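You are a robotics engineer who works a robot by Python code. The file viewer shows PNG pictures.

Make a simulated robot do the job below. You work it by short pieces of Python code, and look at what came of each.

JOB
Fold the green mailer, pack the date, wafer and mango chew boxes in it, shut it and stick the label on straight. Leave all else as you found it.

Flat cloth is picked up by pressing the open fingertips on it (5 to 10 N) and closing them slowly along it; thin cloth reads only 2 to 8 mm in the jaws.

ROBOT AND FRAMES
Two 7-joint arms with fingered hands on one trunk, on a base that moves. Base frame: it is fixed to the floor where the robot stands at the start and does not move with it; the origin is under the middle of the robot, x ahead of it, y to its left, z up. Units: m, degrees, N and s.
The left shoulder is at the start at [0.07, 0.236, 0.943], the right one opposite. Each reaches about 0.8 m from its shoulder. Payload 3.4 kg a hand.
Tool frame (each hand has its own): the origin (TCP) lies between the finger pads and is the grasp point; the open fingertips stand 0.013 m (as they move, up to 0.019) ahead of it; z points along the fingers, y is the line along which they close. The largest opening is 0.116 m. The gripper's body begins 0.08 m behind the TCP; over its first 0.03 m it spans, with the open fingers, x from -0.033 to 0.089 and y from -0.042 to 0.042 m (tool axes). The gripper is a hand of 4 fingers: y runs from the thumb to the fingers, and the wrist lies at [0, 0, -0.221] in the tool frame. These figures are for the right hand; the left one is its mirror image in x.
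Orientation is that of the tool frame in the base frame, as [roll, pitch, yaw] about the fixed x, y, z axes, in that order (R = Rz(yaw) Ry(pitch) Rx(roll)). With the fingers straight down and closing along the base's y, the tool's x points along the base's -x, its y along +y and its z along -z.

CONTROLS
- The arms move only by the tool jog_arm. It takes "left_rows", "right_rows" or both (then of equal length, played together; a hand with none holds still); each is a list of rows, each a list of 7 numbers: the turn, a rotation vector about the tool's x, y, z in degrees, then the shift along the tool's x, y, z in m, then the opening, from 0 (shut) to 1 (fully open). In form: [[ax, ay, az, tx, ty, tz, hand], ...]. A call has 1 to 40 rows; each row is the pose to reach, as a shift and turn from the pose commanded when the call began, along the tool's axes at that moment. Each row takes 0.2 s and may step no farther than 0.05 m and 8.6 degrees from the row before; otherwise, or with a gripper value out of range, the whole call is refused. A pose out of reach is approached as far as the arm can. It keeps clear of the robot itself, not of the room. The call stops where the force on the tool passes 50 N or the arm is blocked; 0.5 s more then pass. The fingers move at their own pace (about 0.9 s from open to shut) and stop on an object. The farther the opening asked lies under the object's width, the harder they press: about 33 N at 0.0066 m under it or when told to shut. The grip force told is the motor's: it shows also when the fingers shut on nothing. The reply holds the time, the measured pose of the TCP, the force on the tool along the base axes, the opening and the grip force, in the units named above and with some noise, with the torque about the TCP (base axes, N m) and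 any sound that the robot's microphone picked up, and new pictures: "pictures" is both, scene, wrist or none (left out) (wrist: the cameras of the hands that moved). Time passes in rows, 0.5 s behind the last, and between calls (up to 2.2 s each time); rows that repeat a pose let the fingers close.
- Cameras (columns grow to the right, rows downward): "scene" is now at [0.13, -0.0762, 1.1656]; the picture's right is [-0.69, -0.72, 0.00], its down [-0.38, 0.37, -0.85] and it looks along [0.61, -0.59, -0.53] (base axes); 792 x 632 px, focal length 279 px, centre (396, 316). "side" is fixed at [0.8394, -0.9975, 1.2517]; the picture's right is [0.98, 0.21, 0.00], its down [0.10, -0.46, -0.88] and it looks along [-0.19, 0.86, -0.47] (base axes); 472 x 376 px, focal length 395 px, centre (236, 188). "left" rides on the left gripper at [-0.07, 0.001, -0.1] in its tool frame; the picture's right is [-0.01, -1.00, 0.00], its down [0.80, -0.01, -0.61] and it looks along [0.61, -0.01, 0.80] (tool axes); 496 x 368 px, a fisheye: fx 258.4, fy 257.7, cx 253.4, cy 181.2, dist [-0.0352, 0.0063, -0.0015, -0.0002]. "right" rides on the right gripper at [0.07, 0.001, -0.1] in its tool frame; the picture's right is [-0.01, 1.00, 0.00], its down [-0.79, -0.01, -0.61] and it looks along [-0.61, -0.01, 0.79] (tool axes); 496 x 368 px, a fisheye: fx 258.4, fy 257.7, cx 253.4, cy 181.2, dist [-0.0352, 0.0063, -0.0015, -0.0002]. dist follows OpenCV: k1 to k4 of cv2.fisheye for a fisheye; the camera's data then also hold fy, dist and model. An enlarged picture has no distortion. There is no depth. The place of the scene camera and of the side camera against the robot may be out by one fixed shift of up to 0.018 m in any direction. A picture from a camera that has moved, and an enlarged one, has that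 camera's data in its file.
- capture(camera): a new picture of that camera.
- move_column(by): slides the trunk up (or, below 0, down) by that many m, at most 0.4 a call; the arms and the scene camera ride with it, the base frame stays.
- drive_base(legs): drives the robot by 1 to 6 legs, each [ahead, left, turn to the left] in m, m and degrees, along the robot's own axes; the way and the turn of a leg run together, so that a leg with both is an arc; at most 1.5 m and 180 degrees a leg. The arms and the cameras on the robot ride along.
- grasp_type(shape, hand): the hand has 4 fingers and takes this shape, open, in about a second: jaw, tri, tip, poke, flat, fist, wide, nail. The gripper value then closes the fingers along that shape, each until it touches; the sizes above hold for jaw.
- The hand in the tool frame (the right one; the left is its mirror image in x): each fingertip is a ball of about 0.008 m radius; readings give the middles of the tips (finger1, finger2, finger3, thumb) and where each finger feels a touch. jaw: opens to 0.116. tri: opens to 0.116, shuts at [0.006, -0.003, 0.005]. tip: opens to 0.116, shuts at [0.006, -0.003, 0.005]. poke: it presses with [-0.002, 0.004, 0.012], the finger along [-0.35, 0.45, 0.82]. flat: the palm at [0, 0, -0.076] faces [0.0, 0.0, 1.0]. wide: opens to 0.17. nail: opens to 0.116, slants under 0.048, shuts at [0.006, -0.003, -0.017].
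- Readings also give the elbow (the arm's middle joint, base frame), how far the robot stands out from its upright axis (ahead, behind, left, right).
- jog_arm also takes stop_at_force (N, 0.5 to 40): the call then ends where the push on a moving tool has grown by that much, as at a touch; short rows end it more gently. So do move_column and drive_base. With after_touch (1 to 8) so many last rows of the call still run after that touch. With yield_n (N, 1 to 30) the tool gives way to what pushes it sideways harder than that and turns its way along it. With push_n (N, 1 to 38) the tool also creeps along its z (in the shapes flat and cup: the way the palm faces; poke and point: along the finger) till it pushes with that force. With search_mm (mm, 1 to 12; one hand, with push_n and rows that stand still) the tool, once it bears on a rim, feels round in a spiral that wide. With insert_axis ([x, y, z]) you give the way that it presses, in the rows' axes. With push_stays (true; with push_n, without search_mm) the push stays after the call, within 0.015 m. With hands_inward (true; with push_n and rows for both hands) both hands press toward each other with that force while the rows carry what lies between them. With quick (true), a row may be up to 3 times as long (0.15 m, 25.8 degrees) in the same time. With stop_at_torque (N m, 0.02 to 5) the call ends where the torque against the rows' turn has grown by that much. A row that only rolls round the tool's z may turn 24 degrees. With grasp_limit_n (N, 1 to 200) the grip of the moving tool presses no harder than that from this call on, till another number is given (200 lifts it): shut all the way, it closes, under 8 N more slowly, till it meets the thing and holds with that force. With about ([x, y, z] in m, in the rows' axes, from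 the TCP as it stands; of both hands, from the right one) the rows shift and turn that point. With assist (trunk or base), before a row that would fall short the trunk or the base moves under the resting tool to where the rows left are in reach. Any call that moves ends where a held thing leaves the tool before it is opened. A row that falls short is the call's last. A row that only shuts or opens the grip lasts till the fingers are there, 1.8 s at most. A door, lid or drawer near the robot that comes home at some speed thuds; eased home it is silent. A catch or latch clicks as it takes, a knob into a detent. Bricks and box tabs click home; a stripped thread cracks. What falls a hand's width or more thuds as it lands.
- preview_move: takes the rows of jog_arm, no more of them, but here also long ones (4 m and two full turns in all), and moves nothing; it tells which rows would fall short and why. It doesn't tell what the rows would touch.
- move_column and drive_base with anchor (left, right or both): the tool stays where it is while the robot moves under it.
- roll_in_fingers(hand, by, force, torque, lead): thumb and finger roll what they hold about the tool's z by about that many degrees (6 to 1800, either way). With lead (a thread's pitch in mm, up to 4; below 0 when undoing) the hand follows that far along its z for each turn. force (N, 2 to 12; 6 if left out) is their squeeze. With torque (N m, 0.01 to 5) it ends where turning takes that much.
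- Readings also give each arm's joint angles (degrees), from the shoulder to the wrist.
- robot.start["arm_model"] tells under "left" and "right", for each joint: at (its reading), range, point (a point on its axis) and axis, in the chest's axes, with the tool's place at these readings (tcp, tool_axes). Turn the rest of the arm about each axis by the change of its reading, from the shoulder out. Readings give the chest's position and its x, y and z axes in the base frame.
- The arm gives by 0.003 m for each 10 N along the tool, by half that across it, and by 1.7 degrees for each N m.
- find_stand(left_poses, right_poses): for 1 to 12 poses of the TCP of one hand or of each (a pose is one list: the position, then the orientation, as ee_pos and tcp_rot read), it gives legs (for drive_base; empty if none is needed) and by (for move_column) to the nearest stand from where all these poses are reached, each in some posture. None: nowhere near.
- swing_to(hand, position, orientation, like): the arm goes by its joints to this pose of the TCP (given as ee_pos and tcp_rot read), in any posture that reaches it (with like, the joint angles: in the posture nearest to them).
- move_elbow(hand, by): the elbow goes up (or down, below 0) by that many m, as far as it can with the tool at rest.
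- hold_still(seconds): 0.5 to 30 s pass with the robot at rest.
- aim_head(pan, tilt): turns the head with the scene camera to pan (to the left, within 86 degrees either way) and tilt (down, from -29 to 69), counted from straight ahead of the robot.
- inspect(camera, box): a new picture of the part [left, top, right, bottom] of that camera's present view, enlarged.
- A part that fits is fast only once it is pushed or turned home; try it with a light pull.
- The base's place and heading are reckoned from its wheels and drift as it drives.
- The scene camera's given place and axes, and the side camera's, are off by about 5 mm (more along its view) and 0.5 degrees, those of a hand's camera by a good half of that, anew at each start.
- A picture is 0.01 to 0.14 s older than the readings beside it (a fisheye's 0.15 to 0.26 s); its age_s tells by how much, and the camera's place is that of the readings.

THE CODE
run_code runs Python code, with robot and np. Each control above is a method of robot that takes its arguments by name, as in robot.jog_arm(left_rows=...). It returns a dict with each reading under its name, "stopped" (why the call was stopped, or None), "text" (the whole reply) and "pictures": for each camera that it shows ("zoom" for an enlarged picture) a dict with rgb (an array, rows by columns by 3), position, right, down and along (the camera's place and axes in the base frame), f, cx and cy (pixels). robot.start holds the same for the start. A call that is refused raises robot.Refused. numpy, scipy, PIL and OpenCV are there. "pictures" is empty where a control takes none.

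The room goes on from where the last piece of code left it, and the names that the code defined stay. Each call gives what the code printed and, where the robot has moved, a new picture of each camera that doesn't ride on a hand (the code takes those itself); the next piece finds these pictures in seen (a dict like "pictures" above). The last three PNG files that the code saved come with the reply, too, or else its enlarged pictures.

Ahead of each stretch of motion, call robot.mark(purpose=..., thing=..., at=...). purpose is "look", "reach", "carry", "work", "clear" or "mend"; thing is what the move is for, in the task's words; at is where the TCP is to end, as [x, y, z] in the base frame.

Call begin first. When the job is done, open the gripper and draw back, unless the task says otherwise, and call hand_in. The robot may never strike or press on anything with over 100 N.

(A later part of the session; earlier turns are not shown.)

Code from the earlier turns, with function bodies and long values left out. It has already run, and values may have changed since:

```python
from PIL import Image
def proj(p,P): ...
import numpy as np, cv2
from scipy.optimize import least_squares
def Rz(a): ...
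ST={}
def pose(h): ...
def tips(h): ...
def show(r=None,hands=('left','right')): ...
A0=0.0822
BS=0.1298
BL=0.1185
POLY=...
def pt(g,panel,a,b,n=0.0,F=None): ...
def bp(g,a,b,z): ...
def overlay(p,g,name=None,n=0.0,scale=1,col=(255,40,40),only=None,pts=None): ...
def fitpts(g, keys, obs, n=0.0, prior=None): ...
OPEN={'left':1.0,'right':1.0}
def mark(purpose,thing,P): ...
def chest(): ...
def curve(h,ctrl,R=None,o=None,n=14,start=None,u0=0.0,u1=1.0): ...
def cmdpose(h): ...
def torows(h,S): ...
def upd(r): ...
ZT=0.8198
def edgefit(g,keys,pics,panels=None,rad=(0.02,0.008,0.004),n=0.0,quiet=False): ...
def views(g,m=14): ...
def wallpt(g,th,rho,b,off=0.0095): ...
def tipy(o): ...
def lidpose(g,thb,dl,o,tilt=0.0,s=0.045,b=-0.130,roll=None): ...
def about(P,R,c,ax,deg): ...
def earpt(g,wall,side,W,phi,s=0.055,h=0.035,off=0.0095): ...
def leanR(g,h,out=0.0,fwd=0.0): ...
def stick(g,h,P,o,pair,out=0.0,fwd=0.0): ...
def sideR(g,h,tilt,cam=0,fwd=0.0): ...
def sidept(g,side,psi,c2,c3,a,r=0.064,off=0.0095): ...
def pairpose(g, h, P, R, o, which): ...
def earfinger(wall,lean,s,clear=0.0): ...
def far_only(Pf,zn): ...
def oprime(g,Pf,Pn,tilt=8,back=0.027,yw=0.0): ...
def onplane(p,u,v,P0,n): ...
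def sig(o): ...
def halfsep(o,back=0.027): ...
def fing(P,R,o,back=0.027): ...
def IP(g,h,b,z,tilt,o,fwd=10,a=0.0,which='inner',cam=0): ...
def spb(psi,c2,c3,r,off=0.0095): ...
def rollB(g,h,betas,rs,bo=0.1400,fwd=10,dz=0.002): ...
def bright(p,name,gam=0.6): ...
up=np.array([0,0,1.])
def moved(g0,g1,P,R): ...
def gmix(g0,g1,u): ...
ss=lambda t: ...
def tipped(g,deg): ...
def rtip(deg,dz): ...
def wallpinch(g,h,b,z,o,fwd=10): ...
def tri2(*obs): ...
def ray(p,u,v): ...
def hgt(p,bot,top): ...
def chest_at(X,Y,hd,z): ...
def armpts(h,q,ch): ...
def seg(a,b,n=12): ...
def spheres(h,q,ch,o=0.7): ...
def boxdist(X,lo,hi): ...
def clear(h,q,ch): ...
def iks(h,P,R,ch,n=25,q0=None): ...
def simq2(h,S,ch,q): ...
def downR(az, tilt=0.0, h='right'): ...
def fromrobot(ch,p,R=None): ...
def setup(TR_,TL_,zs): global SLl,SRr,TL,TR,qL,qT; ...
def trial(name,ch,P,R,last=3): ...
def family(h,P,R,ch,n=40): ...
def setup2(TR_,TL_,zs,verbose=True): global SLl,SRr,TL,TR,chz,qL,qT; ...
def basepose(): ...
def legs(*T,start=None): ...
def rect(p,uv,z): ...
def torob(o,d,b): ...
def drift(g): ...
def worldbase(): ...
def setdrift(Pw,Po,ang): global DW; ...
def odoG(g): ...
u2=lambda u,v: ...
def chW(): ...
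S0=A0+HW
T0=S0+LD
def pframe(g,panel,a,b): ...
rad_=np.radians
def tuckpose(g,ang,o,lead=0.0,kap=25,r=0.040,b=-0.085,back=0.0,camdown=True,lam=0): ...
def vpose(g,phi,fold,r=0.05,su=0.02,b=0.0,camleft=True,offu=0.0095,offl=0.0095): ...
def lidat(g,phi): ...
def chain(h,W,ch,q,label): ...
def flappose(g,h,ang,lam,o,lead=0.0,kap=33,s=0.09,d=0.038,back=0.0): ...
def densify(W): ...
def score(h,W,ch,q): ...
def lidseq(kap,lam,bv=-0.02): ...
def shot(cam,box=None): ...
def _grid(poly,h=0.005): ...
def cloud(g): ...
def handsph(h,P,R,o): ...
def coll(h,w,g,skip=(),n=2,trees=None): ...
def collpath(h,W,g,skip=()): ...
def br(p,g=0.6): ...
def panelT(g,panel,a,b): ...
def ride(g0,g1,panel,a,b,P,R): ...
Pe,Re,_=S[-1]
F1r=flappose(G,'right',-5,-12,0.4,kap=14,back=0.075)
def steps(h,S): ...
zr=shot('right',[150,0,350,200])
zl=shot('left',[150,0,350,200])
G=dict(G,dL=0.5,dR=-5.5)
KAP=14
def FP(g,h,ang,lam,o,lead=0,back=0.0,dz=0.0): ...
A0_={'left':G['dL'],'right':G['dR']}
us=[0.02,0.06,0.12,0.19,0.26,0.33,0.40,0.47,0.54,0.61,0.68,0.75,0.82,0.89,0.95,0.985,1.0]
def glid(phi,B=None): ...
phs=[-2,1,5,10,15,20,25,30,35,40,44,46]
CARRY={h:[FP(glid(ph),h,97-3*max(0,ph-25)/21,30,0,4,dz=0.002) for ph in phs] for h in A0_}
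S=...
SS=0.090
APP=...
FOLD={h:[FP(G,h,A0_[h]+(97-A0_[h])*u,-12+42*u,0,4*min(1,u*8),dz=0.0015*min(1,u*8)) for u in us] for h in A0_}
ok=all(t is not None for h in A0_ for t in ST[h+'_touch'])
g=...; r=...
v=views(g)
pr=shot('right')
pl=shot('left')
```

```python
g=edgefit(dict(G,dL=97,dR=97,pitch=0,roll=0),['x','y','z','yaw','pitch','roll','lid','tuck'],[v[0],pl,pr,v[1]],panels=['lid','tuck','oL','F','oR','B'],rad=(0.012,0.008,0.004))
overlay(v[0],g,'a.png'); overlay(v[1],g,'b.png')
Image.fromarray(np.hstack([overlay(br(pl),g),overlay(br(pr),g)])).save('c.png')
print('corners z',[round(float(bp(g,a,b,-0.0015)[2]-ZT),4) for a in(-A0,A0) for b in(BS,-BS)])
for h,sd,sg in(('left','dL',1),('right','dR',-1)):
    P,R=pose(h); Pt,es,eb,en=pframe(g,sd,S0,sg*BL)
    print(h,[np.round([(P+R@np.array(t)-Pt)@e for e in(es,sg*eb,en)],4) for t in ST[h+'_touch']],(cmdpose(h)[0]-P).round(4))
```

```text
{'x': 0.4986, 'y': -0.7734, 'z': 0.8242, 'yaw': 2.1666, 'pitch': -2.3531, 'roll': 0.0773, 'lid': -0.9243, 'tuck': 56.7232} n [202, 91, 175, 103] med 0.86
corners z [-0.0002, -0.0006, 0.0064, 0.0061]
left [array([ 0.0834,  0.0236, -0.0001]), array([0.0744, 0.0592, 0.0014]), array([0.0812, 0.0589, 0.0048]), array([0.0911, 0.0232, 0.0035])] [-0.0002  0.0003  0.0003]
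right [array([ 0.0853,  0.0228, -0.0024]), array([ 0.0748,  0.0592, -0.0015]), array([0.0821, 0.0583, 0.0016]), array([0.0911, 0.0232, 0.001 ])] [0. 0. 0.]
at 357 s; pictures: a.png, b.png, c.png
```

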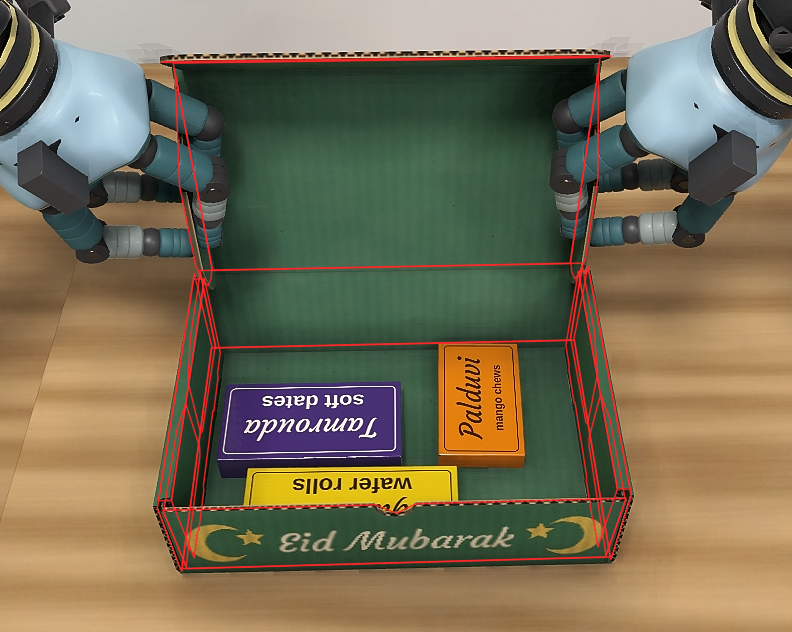

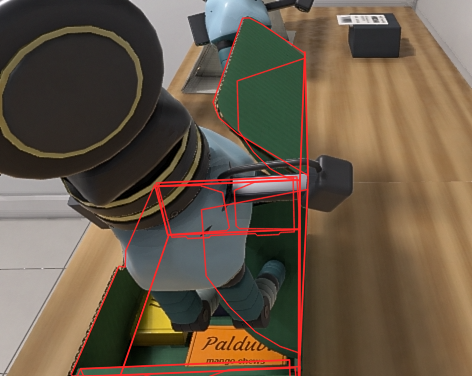

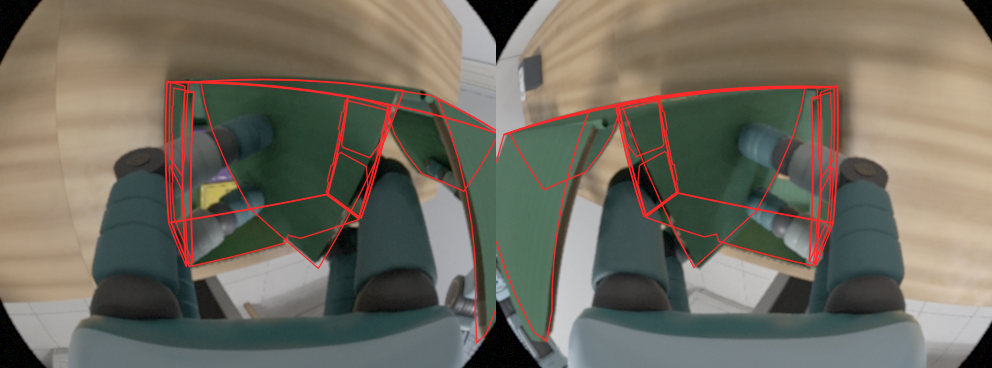

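```python
V=views(g)
overlay(V[0],g,'o1.png'); overlay(V[1],g,'o2.png')
pl=shot('left'); pr=shot('right')
from PIL import Image
Image.fromarray(np.hstack([pl['rgb'],pr['rgb']])).resize((1984,736)).save('o3.png')
show()
print(ST.keys())
```

```text
t 356.9 stopped: None
L P [ 0.5402 -0.659   0.9904] z [ 0.28 -0.43 -0.86] y [-0.11  0.88 -0.47] F [ 0.8 -1.1 -0.9] op 0.0131 g 28.1 q [82, 48, -83, 94, -89, 62, -35] elb [ 0.24 -0.37  1.18]
R P [ 0.5495 -0.8875  0.9911] z [ 0.23  0.45 -0.86] y [-0.03 -0.88 -0.47] F [ 0.7 -0.2  1. ] op 0.0142 g 27.7 q [62, 37, -54, 90, -103, 78, -42] elb [ 0.26 -1.17  1.11]
   | left_touch: [[-0.0169, 0.0003, 0.0044], [0.0198, 0.0016, 0.0042], [0.0182, -0.0046, 0.0001], [-0.0188, -0.0065, -0.0004]]
   | right_touch: [[0.017, 0.0001, 0.0035], [-0.0209, 0.0018, 0.0045], [-0.0185, -0.0043, 0.0], [0.0177, -0.0057, 0.0001]]
   | left joints allow a turn about the tool's z of: [130.0, -200.0]
   | right joints allow a turn about the tool's z of: [220.0, -130.0]
dict_keys(['stopped', 'clock', 'left_ee_pos', 'left_tcp_rot', 'left_ft_force', 'left_moment', 'left_opening', 'left_grip_force', 'left_shape', 'left_fingertips', 'left_joint angles', 'left_elbow', 'right_ee_pos', 'right_tcp_rot', 'right_ft_force', 'right_moment', 'right_opening', 'right_grip_force', 'right_shape', 'right_fingertips', 'right_joint angles', 'right_elbow', 'trunk travel left (down, up)', 'robot x, y, heading', 'stands out', 'chest position', 'chest axes', 'head pan, tilt', 'arm_model', 'last', "left joints allow a turn about the tool's z of", "right joints allow a turn about the tool's z of", 'left_still pressing with', 'right_still pressing with', 'stopped in row 9 (right hand)', 'heard', 'left_touch', 'right_touch'])
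at 357 s; pictures: o1.png, o2.png, o3.png
```

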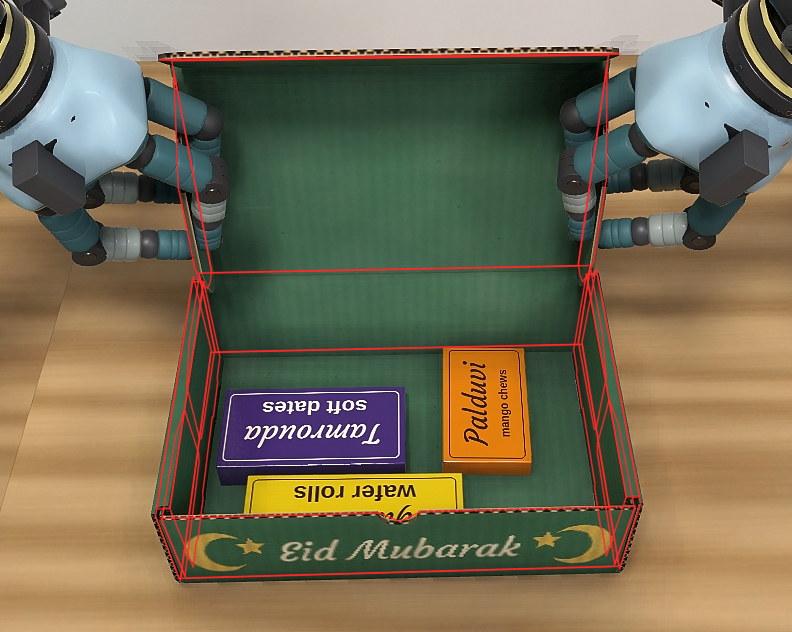

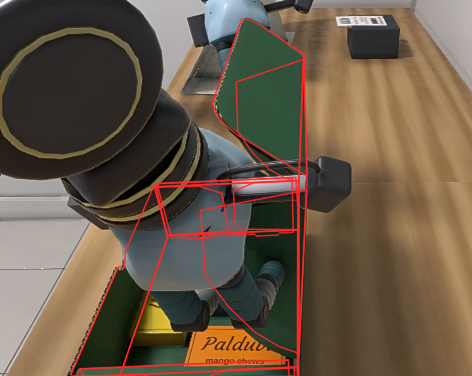

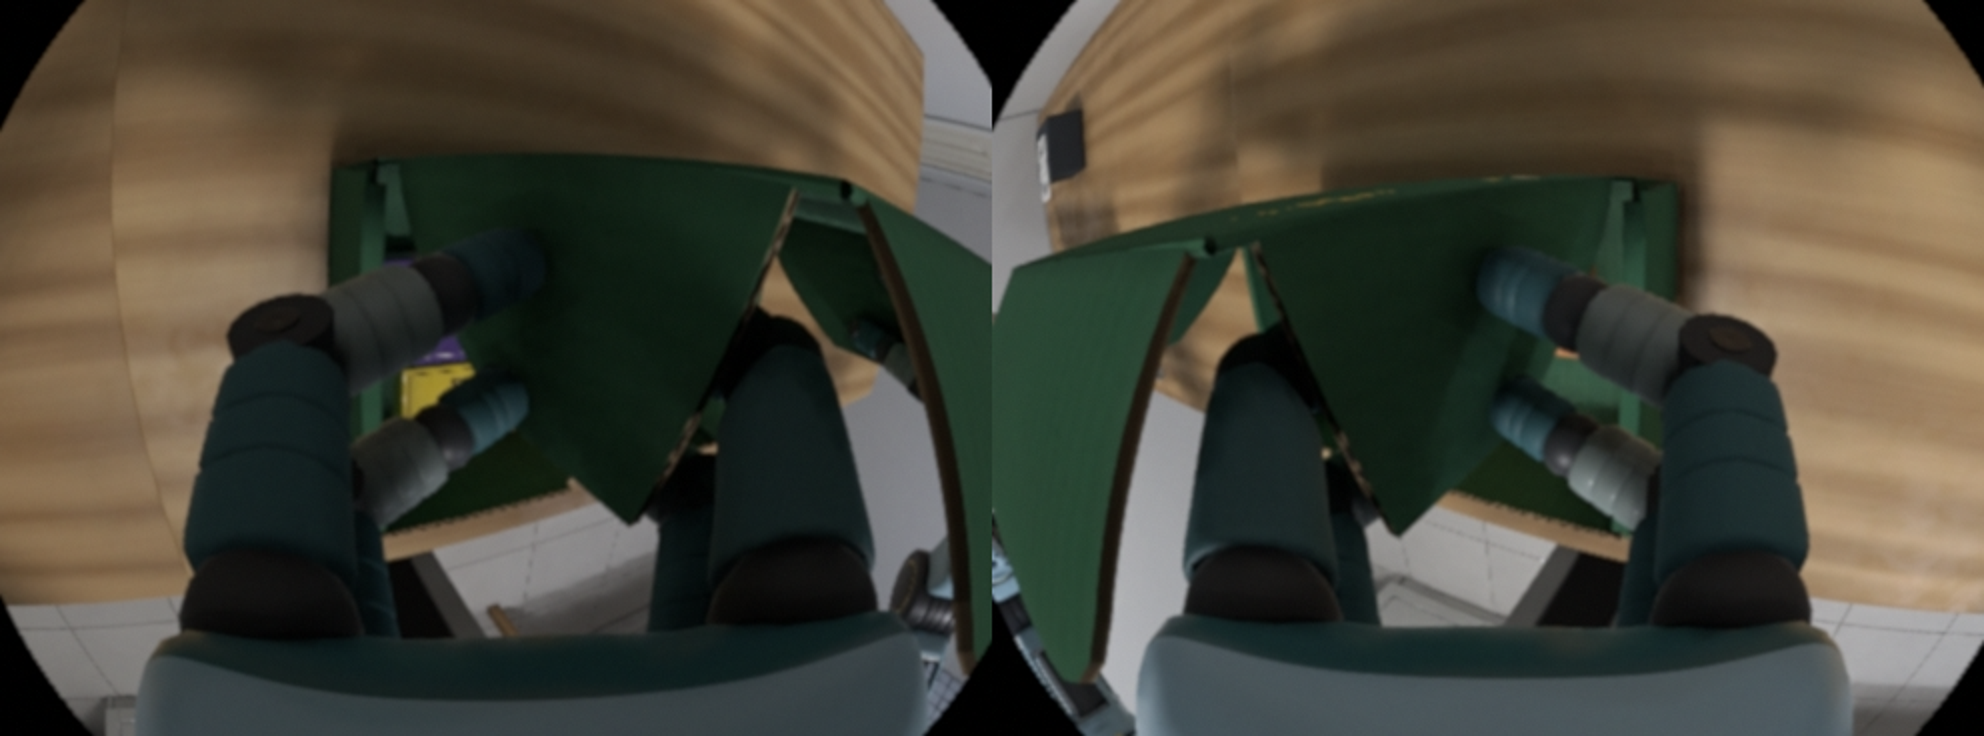

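```python
gA=dict(g)
def lidphi(g):
    P,ea,eb,en=pframe(g,'lid',S0+0.08,0); f=Rz(g['yaw'])@[1,0,0]
    return np.degrees(np.arctan2(-ea@f,ea[2]))
print('phi',lidphi(gA),lidphi(G),lidphi(glid(20)))
for nm,gg in(('g',gA),('G',G)):
    print(nm,'front bot',bp(gg,-A0,0,0).round(4),'back bot',bp(gg,A0,0,0).round(4),'hinge',pt(gg,'lid',S0,0).round(4),'lid top',pt(gg,'lid',T0,0).round(4))
print(cmdpose('left')[0],pose('left')[0],cmdpose('right')[0],pose('right')[0])
print(ST['left_moment'],ST['right_moment'])
print(POLY['dL'],POLY['tuck'],POLY['lid'])
for h,sd in(('left','dL'),('right','dR')):
    T=panelT(gA,sd,S0,(1 if h=='left' else -1)*BL); print(h,[(np.linalg.inv(T)@np.r_[t,1])[:3].round(4) for t in tips(h)])
```

```text
phi -2.336505902344088 -2.7951568903500537 19.999999999999886
g front bot [ 0.4172 -0.7765  0.8209] back bot [ 0.5799 -0.7704  0.8276] hinge [ 0.5818 -0.7704  0.9053] lid top [ 0.5883 -0.7704  1.0642]
G front bot [ 0.4113 -0.7791  0.8213] back bot [ 0.574  -0.7713  0.8213] hinge [ 0.5791 -0.7711  0.8989] lid top [ 0.5869 -0.7707  1.0578]
[ 0.54   -0.6587  0.9907] [ 0.5402 -0.659   0.9904] [ 0.5495 -0.8875  0.9911] [ 0.5495 -0.8875  0.9911]
[0.4, 0.21, -0.07] [-0.4, -0.06, 0.08]
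[(0.163, 0.1185), (0.168, 0.134), (0.181, 0.153), (0.204, 0.172), (0.232, 0.188), (0.29, 0.188), (0.314, 0.1185)] [(0.3212, -0.1135), (0.3212, 0.1135), (0.373, 0.1135), (0.387, 0.108), (0.3935, 0.094), (0.3935, -0.094), (0.387, -0.108), (0.373, -0.1135)] [(0.1607, -0.1185), (0.1607, 0.1185), (0.32120000000000004, 0.1185), (0.32120000000000004, -0.1185)]
left [array([ 0.0872,  0.0225, -0.0058]), array([ 0.077 ,  0.0598, -0.0035]), array([0.0811, 0.0592, 0.009 ]), array([0.0904, 0.0236, 0.0083])]
right [array([ 0.0893, -0.0213, -0.0073]), array([ 0.0788, -0.0587, -0.0068]), array([ 0.0819, -0.0588,  0.0059]), array([ 0.0911, -0.0225,  0.0061])]
at 357 s; pictures: none, as the robot has not moved
```

```python
G1=dict(gA,pitch=0,roll=0,z=0.8213,tuck=53)
HP0={h:cmdpose(h)[:2] for h in('left','right')}
def g1lid(phi,fl=97,B=None):
    B=float(np.interp(phi,[-2.5,5],[86.5,89.5])) if B is None else B
    return dict(G1,B=B,lid=phi+90-B,dL=fl,dR=fl)
def CP(h,phi,fl=97,dz=0.001,o=0,dx=0):
    sd,sg=('dL',1) if h=='left' else('dR',-1)
    P,R=ride(gA,g1lid(phi,fl),sd,S0+0.085,sg*(BL+0.04),*HP0[h]); return (P-up*dz+np.array([dx,0,0]),R,o)
phs=[-0.5,3,8,14,20,26,32,37,41,44,46]
for h in('left','right'):
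    S=[CP(h,p,np.interp(p,[14,46],[97,95])) for p in phs]
    print(h,np.round([s[0] for s in S],4).tolist())
    out=simq2(h,S,chest(),np.array(ST[h+'_joint angles'],float))
    for p,s,(q,e,a) in zip(phs,S,out):
        print(p,np.round(q).astype(int).tolist(),round(e,4),round(a,1),coll(h,s,g1lid(p,np.interp(p,[14,46],[97,95])),skip=(('dL','*'),('dR','*')),n=2))
```

```text
left [[0.5391, -0.6585, 0.982], [0.5321, -0.6588, 0.9795], [0.5241, -0.6591, 0.9752], [0.5164, -0.6594, 0.9693], [0.5092, -0.6594, 0.9627], [0.5028, -0.6593, 0.9553], [0.4972, -0.6593, 0.9473], [0.4932, -0.6592, 0.9402], [0.4905, -0.6591, 0.9342], [0.4887, -0.6591, 0.9297], [0.4876, -0.659, 0.9266]]
-0.5 [81, 48, -83, 96, -91, 58, -34] 0.0 0.0 [(0.01, 'tuck', 'palm'), (0.012, 'lid', 'tip')]
3 [80, 51, -84, 101, -96, 55, -31] 0.0 0.0 [(0.01, 'tuck', 'palm'), (0.012, 'lid', 'tip')]
8 [78, 54, -85, 107, -104, 51, -27] 0.0 0.0 [(0.01, 'tuck', 'palm'), (0.012, 'lid', 'tip')]
14 [76, 57, -85, 113, -114, 46, -22] 0.0 0.0 [(0.01, 'tuck', 'palm'), (0.012, 'lid', 'tip')]
20 [72, 60, -86, 118, -127, 43, -16] 0.0 0.0 [(0.01, 'tuck', 'palm'), (0.012, 'lid', 'tip')]
26 [67, 62, -85, 121, -140, 40, -10] 0.0 0.0 [(0.011, 'tuck', 'palm'), (0.012, 'lid', 'tip')]
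32 [61, 63, -84, 123, -155, 37, -3] 0.0 0.0 [(0.011, 'tuck', 'palm'), (0.012, 'lid', 'tip')]
37 [32, 59, -57, 124, -162, 39, -15] 0.0 0.0 [(0.011, 'oL', 'link'), (0.011, 'sL', 'link')]
41 [8, 47, -33, 124, -162, 40, -36] 0.0 0.0 [(0.005, 'oL', 'link'), (0.005, 'sL', 'link')]
44 [0, 39, -25, 124, -162, 38, -48] 0.0 0.0 [(-0.0, 'oL', 'link'), (-0.0, 'sL', 'link')]
46 [-4, 35, -22, 123, -162, 36, -54] 0.0 0.0 [(-0.003, 'oL', 'link'), (-0.003, 'sL', 'link')]
right [[0.5486, -0.8873, 0.9827], [0.5416, -0.8875, 0.9802], [0.5335, -0.8878, 0.976], [0.5257, -0.8881, 0.9702], [0.5185, -0.8887, 0.9636], [0.512, -0.8892, 0.9563], [0.5063, -0.8897, 0.9483], [0.5022, -0.89, 0.9413], [0.4994, -0.8903, 0.9354], [0.4976, -0.8905, 0.9309], [0.4965, -0.8906, 0.9278]]
-0.5 [60, 38, -54, 91, -104, 75, -43] 0.0 0.0 [(0.01, 'tuck', 'prox'), (0.011, 'lid', 'tip')]
3 [58, 41, -54, 96, -107, 72, -41] 0.0 0.0 [(0.01, 'tuck', 'prox'), (0.011, 'lid', 'tip')]
8 [54, 45, -54, 103, -111, 67, -40] 0.0 0.0 [(0.01, 'tuck', 'prox'), (0.011, 'lid', 'tip')]
14 [50, 48, -54, 109, -117, 61, -37] 0.0 0.0 [(0.01, 'tuck', 'prox'), (0.011, 'lid', 'tip')]
20 [46, 51, -54, 114, -125, 55, -35] 0.0 0.0 [(0.01, 'tuck', 'prox'), (0.011, 'lid', 'tip')]
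26 [41, 54, -54, 118, -134, 49, -33] 0.0 0.0 [(0.01, 'tuck', 'prox'), (0.011, 'lid', 'tip')]
32 [36, 55, -54, 120, -144, 43, -30] 0.0 0.0 [(0.01, 'tuck', 'prox'), (0.012, 'lid', 'tip')]
37 [30, 56, -53, 122, -154, 38, -27] 0.0 0.0 [(0.01, 'tuck', 'prox'), (0.012, 'iR', 'tip')]
41 [25, 55, -51, 122, -162, 35, -25] 0.0 0.0 [(0.006, 'iR', 'tip'), (0.006, 'sR', 'tip')]
44 [12, 48, -38, 121, -162, 34, -37] 0.0 0.0 [(0.001, 'iR', 'tip'), (0.001, 'sR', 'tip')]
46 [6, 44, -33, 121, -162, 33, -44] 0.0 0.0 [(-0.002, 'iR', 'tip'), (-0.002, 'sR', 'tip')]
at 357 s; pictures: none, as the robot has not moved
```

```python
phs=[-0.5,3,8,14,20,26,31,35,38.5,41,42]
fl=lambda p:float(np.interp(p,[14,42],[97,95]))
Q42={}
for h in('left','right'):
    S=[CP(h,p,fl(p)) for p in phs]
    out=simq2(h,S,chest(),np.array(ST[h+'_joint angles'],float)); Q42[h]=out[-1][0]
    print(h,np.round(Q42[h]).astype(int),S[-1][1].round(2).T.tolist())
g42=g1lid(42,92)
print(robot.start['arm_model']['right'].keys() if isinstance(robot.start['arm_model']['right'],dict) else robot.start['arm_model']['right'])
am=robot.start['arm_model']['right']
print([j['range'] for j in am['joints']] if 'joints' in am else am)
for h,sd,sg in(('right','dR',-1),('left','dL',1)):
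    P,R,_=CP(h,42,95); _,es,eb,en=pframe(g1lid(42,95),sd,S0+0.09,sg*(BL+0.04)); ed=sg*eb
    for o in(0.15,0.25,0.35):
      for kap in(14,30,45):
        u=np.cos(rad_(kap))*es+np.sin(rad_(kap))*ed
        W=[(P+u*t,R,o) for t in np.arange(0,0.11,0.02)]
        print(h,o,kap,[(c[0],c[1],c[2]) for c in collpath(h,W,g42)])
```

```text
left [   5   44  -31  124 -162   39  -40] [[-0.55, -0.18, -0.81], [0.27, 0.88, -0.38], [0.79, -0.43, -0.44]]
right [  21   54  -47  122 -162   35  -29] [[0.56, -0.12, 0.82], [0.34, -0.87, -0.36], [0.75, 0.48, -0.45]]
dict_keys(['at', 'range', 'point', 'axis', 'slides', 'tcp', 'tool_axes'])
{'at': [20.12, 139.12, -2.27, 107.34, -39.07, 95.3, 99.57], 'range': [[-66.0, 170.0], [-23.0, 147.0], [-147.0, 147.0], [2.0, 144.0], [-164.0, 164.0], [-115.0, 115.0], [-172.0, 172.0]], 'point': [[0.0682, -0.168, 0.0004], [0.0682, -0.2349, 0.0005], [0.0467, -0.2885, 0.0588], [0.0238, -0.4145, 0.204], [0.12, -0.4164, 0.2354], [0.3226, -0.3821, 0.255], [0.3228, -0.3821, 0.2]], 'axis': [[0.0, -1.0, 0.0013], [-0.9383, -0.0004, -0.3458], [-0.2615, -0.6536, 0.7103], [-0.1889, 0.7563, 0.6264], [0.9815, 0.1665, 0.0949], [-0.1672, 0.9859, -0.0014], [0.0028, -0.0009, -1.0]], 'slides': [False, False, False, False, False, False, False], 'tcp': [0.3232, -0.3823, 0.0336], 'tool_axes': [[-1.0, -0.001, -0.0028], [-0.001, 1.0, -0.0009], [0.0028, -0.0009, -1.0]]}
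right 0.15 14 [(0.001, 'oR', 'tip'), (-0.002, 'tuck', 'prox'), (-0.011, 'tuck', 'prox'), (-0.008, 'tuck', 'knuckle'), (-0.009, 'tuck', 'link'), (-0.005, 'tuck', 'tip')]
right 0.15 30 [(0.001, 'oR', 'tip'), (0.002, 'dR', 'tip'), (-0.002, 'tuck', 'prox'), (-0.005, 'tuck', 'knuckle'), (0.002, 'tuck', 'link'), (0.009, 'tuck', 'link')]
right 0.15 45 [(0.001, 'oR', 'tip'), (0.002, 'dR', 'tip'), (0.003, 'sR', 'tip'), (0.004, 'dR', 'tip'), (0.006, 'F', 'tip'), (0.017, 'F', 'tip')]
right 0.25 14 [(-0.0, 'oR', 'tip'), (-0.003, 'tuck', 'prox'), (-0.012, 'tuck', 'prox'), (-0.009, 'tuck', 'link'), (-0.007, 'tuck', 'link'), (-0.007, 'tuck', 'tip')]
right 0.25 30 [(-0.0, 'oR', 'tip'), (0.001, 'tuck', 'prox'), (-0.004, 'tuck', 'prox'), (-0.006, 'tuck', 'knuckle'), (0.002, 'tuck', 'link'), (0.008, 'tuck', 'link')]
right 0.25 45 [(-0.0, 'oR', 'tip'), (0.0, 'oR', 'tip'), (0.001, 'oR', 'tip'), (0.002, 'oR', 'tip'), (0.003, 'oR', 'tip'), (0.015, 'F', 'tip')]
right 0.35 14 [(0.001, 'oR', 'tip'), (-0.003, 'tuck', 'prox'), (-0.012, 'tuck', 'prox'), (-0.008, 'tuck', 'link'), (-0.008, 'tuck', 'link'), (-0.006, 'tuck', 'tip')]
right 0.35 30 [(0.001, 'oR', 'tip'), (0.001, 'tuck', 'prox'), (-0.005, 'tuck', 'prox'), (-0.007, 'tuck', 'knuckle'), (0.003, 'tuck', 'link'), (0.007, 'tuck', 'link')]
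right 0.35 45 [(0.001, 'oR', 'tip'), (0.001, 'oR', 'tip'), (0.001, 'oR', 'tip'), (0.001, 'oR', 'tip'), (0.002, 'oR', 'tip'), (0.013, 'F', 'tip')]
left 0.15 14 [(-0.001, 'dL', 'tip'), (-0.002, 'tuck', 'prox'), (-0.01, 'tuck', 'prox'), (-0.008, 'tuck', 'knuckle'), (-0.009, 'tuck', 'link'), (-0.005, 'tuck', 'tip')]
left 0.15 30 [(-0.001, 'dL', 'tip'), (-0.001, 'dL', 'tip'), (-0.001, 'tuck', 'prox'), (-0.004, 'tuck', 'knuckle'), (0.003, 'tuck', 'link'), (0.009, 'tuck', 'link')]
left 0.15 45 [(-0.001, 'dL', 'tip'), (-0.001, 'dL', 'tip'), (0.002, 'iL', 'tip'), (0.002, 'dL', 'tip'), (0.005, 'F', 'tip'), (0.017, 'F', 'tip')]
left 0.25 14 [(-0.003, 'sL', 'tip'), (-0.002, 'tuck', 'prox'), (-0.012, 'tuck', 'prox'), (-0.008, 'tuck', 'link'), (-0.007, 'tuck', 'link'), (-0.007, 'tuck', 'tip')]
left 0.25 30 [(-0.003, 'sL', 'tip'), (0.002, 'tuck', 'prox'), (-0.003, 'tuck', 'prox'), (-0.006, 'tuck', 'knuckle'), (0.003, 'tuck', 'link'), (0.008, 'tuck', 'link')]
left 0.25 45 [(-0.003, 'sL', 'tip'), (-0.001, 'oL', 'tip'), (-0.0, 'oL', 'tip'), (0.001, 'iL', 'tip'), (0.002, 'F', 'tip'), (0.014, 'F', 'tip')]
left 0.35 14 [(-0.002, 'oL', 'tip'), (-0.003, 'tuck', 'prox'), (-0.013, 'tuck', 'prox'), (-0.008, 'tuck', 'link'), (-0.008, 'tuck', 'link'), (-0.006, 'tuck', 'tip')]
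left 0.35 30 [(-0.002, 'oL', 'tip'), (0.001, 'tuck', 'prox'), (-0.004, 'tuck', 'prox'), (-0.007, 'tuck', 'knuckle'), (0.003, 'tuck', 'link'), (0.007, 'tuck', 'link')]
left 0.35 45 [(-0.002, 'oL', 'tip'), (-0.002, 'oL', 'tip'), (-0.002, 'oL', 'tip'), (-0.001, 'oL', 'tip'), (-0.0, 'oL', 'tip'), (0.012, 'F', 'tip')]
at 357 s; pictures: none, as the robot has not moved
```

```python
ph1=[-1.5,1,5,10,15,20]
SL=[CP('left',p,fl(p)) for p in ph1]; SR=[CP('right',p,fl(p)) for p in ph1]
# ease the first 8 mm of descent over two rows
for S,h in((SL,'left'),(SR,'right')):
    S[0]=(0.5*(S[0][0]+HP0[h][0]),S[0][1],0)
mark('work','mailer lid (swing it down by its dust flaps)',SR[-1][0])
print(steps('left',SL),steps('right',SR))
r=robot.jog_arm(left_rows=torows('left',SL),right_rows=torows('right',SR)); upd(r); show(r)
print(ST['left_moment'],ST['right_moment'])
g=g1lid(20,fl(20)); V=views(g)
g=edgefit(g,['x','y','yaw','pitch','lid','tuck'],V,rad=(0.008,0.004)); print(lidphi(g))
overlay(V[0],g,'o1.png'); overlay(V[1],g,'o2.png')
```

```text
(np.float64(5.0), np.float64(0.008)) (np.float64(5.0), np.float64(0.008))
t 358.7 stopped: None
L P [ 0.5076 -0.6594  0.9664] z [ 0.59 -0.42 -0.69] y [ 0.08  0.88 -0.47] F [-2.  -0.2  4.4] op 0.0138 g 28.2 q [73, 60, -86, 118, -127, 43, -16] elb [ 0.19 -0.32  1.16]
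R P [ 0.5175 -0.8889  0.9676] z [ 0.55  0.47 -0.69] y [ 0.16 -0.87 -0.46] F [-0.6 -1.3  6.2] op 0.0145 g 28.4 q [46, 51, -55, 115, -126, 54, -34] elb [ 0.19 -1.22  1.08]
   | left_touch: [[-0.0168, -0.0006, 0.0035], [0.0204, 0.0028, 0.0037], [0.0182, -0.0039, 0.0], [-0.0179, -0.0067, 0.0003]]
   | right_touch: [[0.0165, 0.0, 0.0043], [-0.0203, 0.0026, 0.0043], [-0.018, -0.0038, -0.001], [0.02, -0.0058, 0.0001]]
   | left joints allow a turn about the tool's z of: [200.0, -250.0]
   | right joints allow a turn about the tool's z of: [250.0, -150.0]
[0.37, -0.01, 0.08] [-0.34, -0.27, -0.14]
{'x': 0.5039, 'y': -0.7748, 'yaw': 1.8424, 'pitch': -4.1022, 'lid': 18.955, 'tuck': 51.9258} n [275, 138] med 0.77
22.557212587516858
at 359 s; pictures: scene, side, o1.png, o2.png
```

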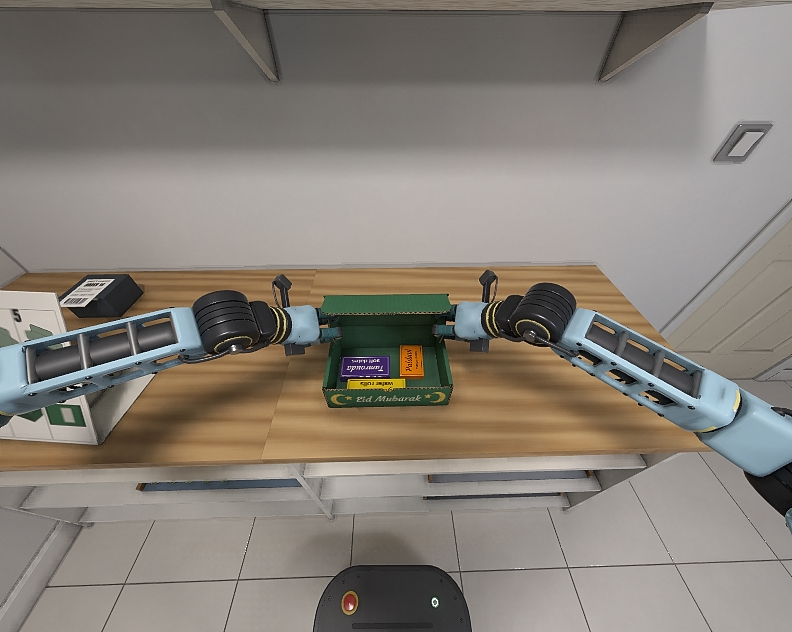

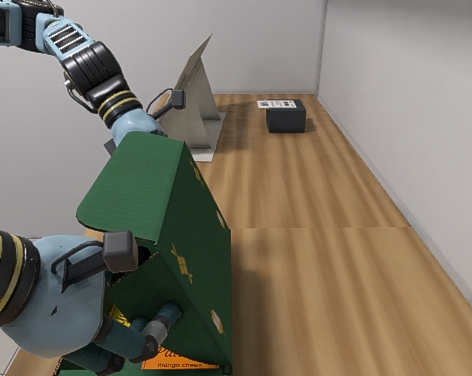

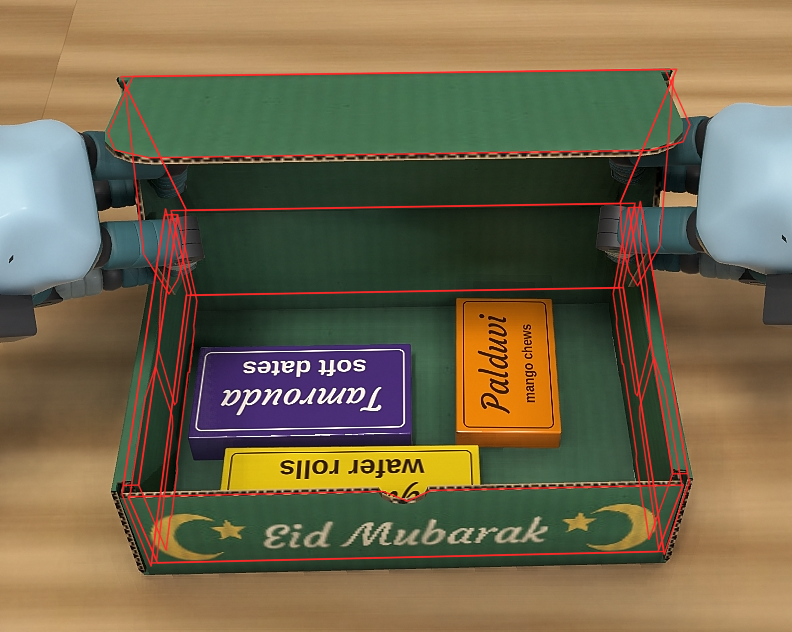

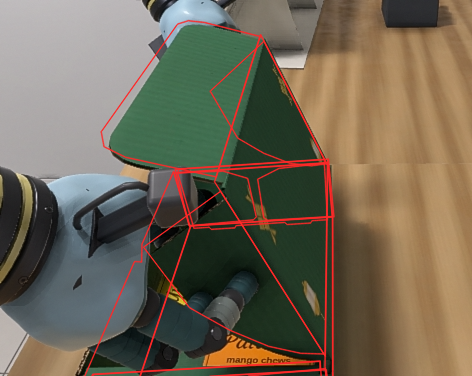

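```python
g=g1lid(20,fl(20))
overlay(V[0],g,'o1.png',scale=2); overlay(V[1],g,'o2.png',scale=2)
import inspect as _i
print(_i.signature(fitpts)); 
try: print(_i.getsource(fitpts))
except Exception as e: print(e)
Image.fromarray(V[0]['rgb']).resize((1584,1264),Image.LANCZOS).save('o3.png')
```

```text
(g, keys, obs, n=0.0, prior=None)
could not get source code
at 359 s; pictures: o1.png, o2.png, o3.png
```

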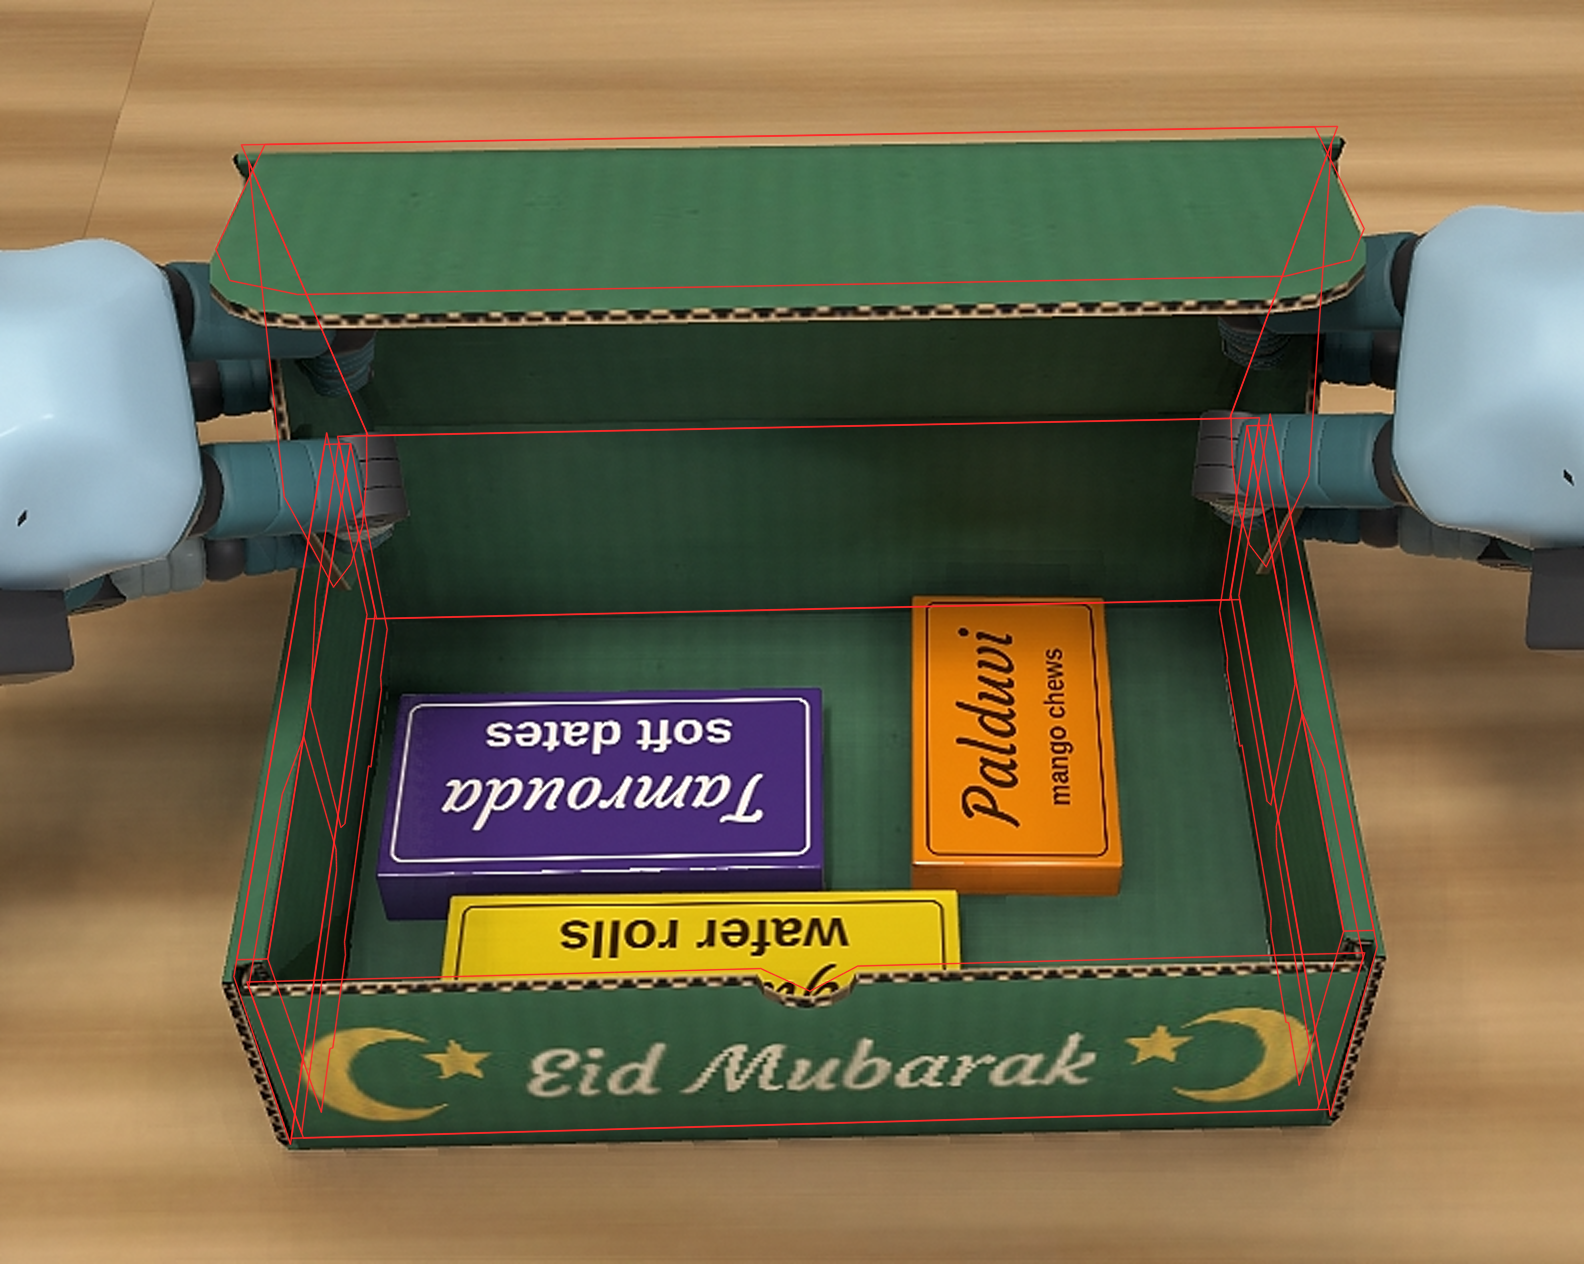

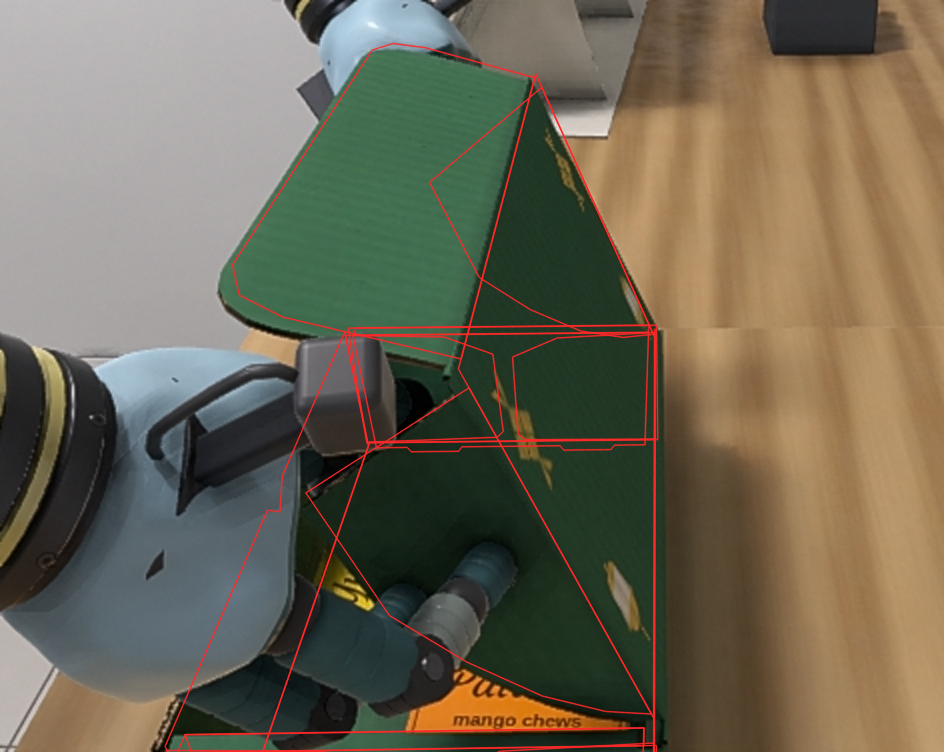

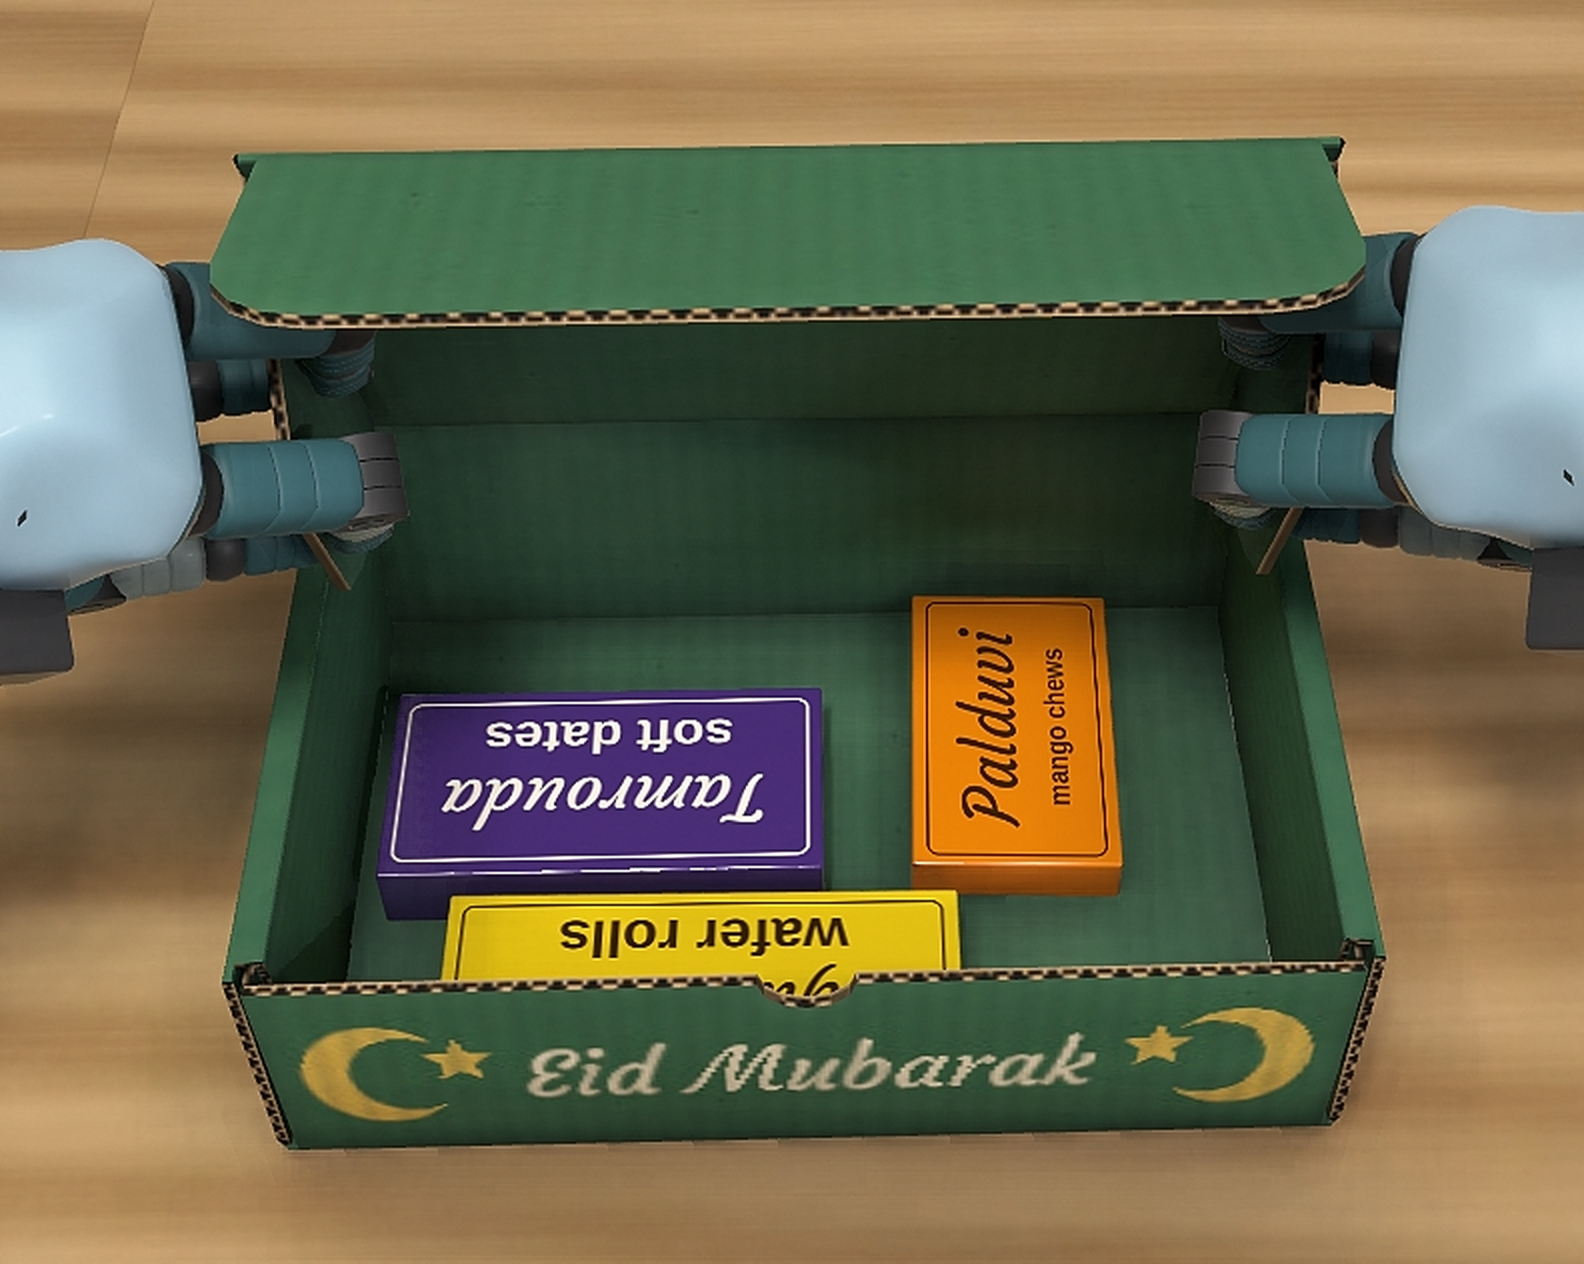

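```python
print({k:v for k,v in POLY.items() if k in('F','B')})
def fitp(g,keys,obs,lines=(),w=0.02):
    # obs: (pic,panel,a,b,n,(u,v)); lines: (pic,panel,a,n,(u,v)) point on the line a=const
    def f(x):
        h=dict(g);h.update(dict(zip(keys,x)));r=[]
        for p,k,a,b,n,uv in obs:
            P=pt(h,k,a,b,n); r+=list((proj(p,P[None])[0]-np.array(uv))*np.linalg.norm(P-p['position'])/p['f']*1000)
        for p,k,a,n,uv in lines:
            P=np.array([pt(h,k,a,-0.1,n),pt(h,k,a,0.1,n)]);u=proj(p,P);t=(u[1]-u[0])/np.linalg.norm(u[1]-u[0]);d=np.array(uv)-u[0]
            r.append((t[0]*d[1]-t[1]*d[0])*np.linalg.norm(P.mean(0)-p['position'])/p['f']*1000)
        return np.r_[r,[w*(h[k]-g[k])*(1000 if k in'xyz' else 1) for k in keys]]
    s=least_squares(f,[g[k] for k in keys],x_scale=[0.001 if k in('x','y','z') else 1 for k in keys])
    h=dict(g);h.update({k:float(v) for k,v in zip(keys,s.x)})
    print({k:round(h[k],4) for k in keys},'phi',round(lidphi(h),1),'res',s.fun[:-len(keys)].round(1))
    return h
FT=POLY['F']; aF=min(p[0] for p in FT); bF=max(p[1] for p in FT); print(aF,bF)
h2=lambda u,v:(u/2,v/2)
obs=[(V[0],'lid',T0,BL,0,h2(237,160)),(V[0],'lid',T0,-BL,0,h2(1341,143)),(V[0],'F',aF,bF,0,h2(243,988)),(V[0],'F',aF,-bF,0,h2(1363,965)),
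     (V[1],'lid',T0,-BL,0,h2(447,374)),(V[1],'lid',T0,BL,0,h2(532,79)),(V[1],'lid',S0,-BL,0,h2(660,722)),(V[1],'lid',S0,BL,0,h2(653,329))]
ln=[(V[0],'tuck',0.3935,0,h2(400,320)),(V[0],'tuck',0.3935,0,h2(1200,304)),(V[0],'lid',S0,0.0015,h2(420,425)),(V[0],'lid',S0,0.0015,h2(1180,413)),
    (V[0],'F',-A0,-0.0015,h2(350,1148)),(V[0],'F',-A0,-0.0015,h2(1300,1124)),(V[1],'tuck',0.3935,0,h2(300,155))]
g20=fitp(g,['x','y','yaw','B','lid','tuck','F'],obs,ln)
g20p=fitp(g,['x','y','z','yaw','B','lid','tuck','F','pitch'],obs,ln)
for h,sd in(('left','dL'),('right','dR')):
    T=panelT(g20,sd,S0,(1 if h=='left' else -1)*BL); print(h,[(np.linalg.inv(T)@np.r_[t,1])[:3].round(4) for t in tips(h)],cmdpose(h)[0],pose(h)[0])
```

```text
{'F': [(-0.0822, -0.1268), (-0.0822, 0.1268), (-0.1607, 0.1268), (-0.1607, 0.011), (-0.1497, 0), (-0.1607, -0.011), (-0.1607, -0.1268)], 'B': [(0.0822, -0.1268), (0.0822, 0.1268), (0.1607, 0.1268), (0.1607, -0.1268)]}
-0.1607 0.1268
{'x': 0.4966, 'y': -0.7733, 'yaw': 2.0821, 'B': 86.323, 'lid': 25.6845, 'tuck': 52.4661, 'F': 87.6126} phi 22.0 res [ 0.5 -0.  -1.  -0.2 -0.1  0.6  0.3 -0.6  0.2 -0.1 -1.3 -0.9 -0.4 -1.9  3.   4.1 -0.2  0.1  2.   1.4  0.  -0.3 -0.3]
{'x': 0.4968, 'y': -0.7735, 'z': 0.8215, 'yaw': 2.0548, 'B': 85.885, 'lid': 25.7159, 'tuck': 52.8133, 'F': 88.2392, 'pitch': -0.5255} phi 22.1 res [ 0.6 -0.5 -0.5 -0.6  0.3  0.5  0.4 -0.5 -0.2 -0.5 -1.5 -1.5 -0.4 -2.3  3.   3.5 -0.1  0.2  1.3  0.7  0.1 -0.1  0.2]
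left [array([ 0.0936,  0.0225, -0.0042]), array([ 0.0834,  0.0599, -0.0035]), array([0.0875, 0.0591, 0.009 ]), array([0.0958, 0.0233, 0.0082])] [ 0.5083 -0.6596  0.9653] [ 0.5076 -0.6594  0.9664]
right [array([ 0.0943, -0.02  , -0.0077]), array([ 0.0847, -0.0576, -0.0069]), array([ 0.0878, -0.0575,  0.0058]), array([ 0.0974, -0.0204,  0.0053])] [ 0.518  -0.8884  0.9661] [ 0.5175 -0.8889  0.9676]
at 359 s; pictures: none, as the robot has not moved
```

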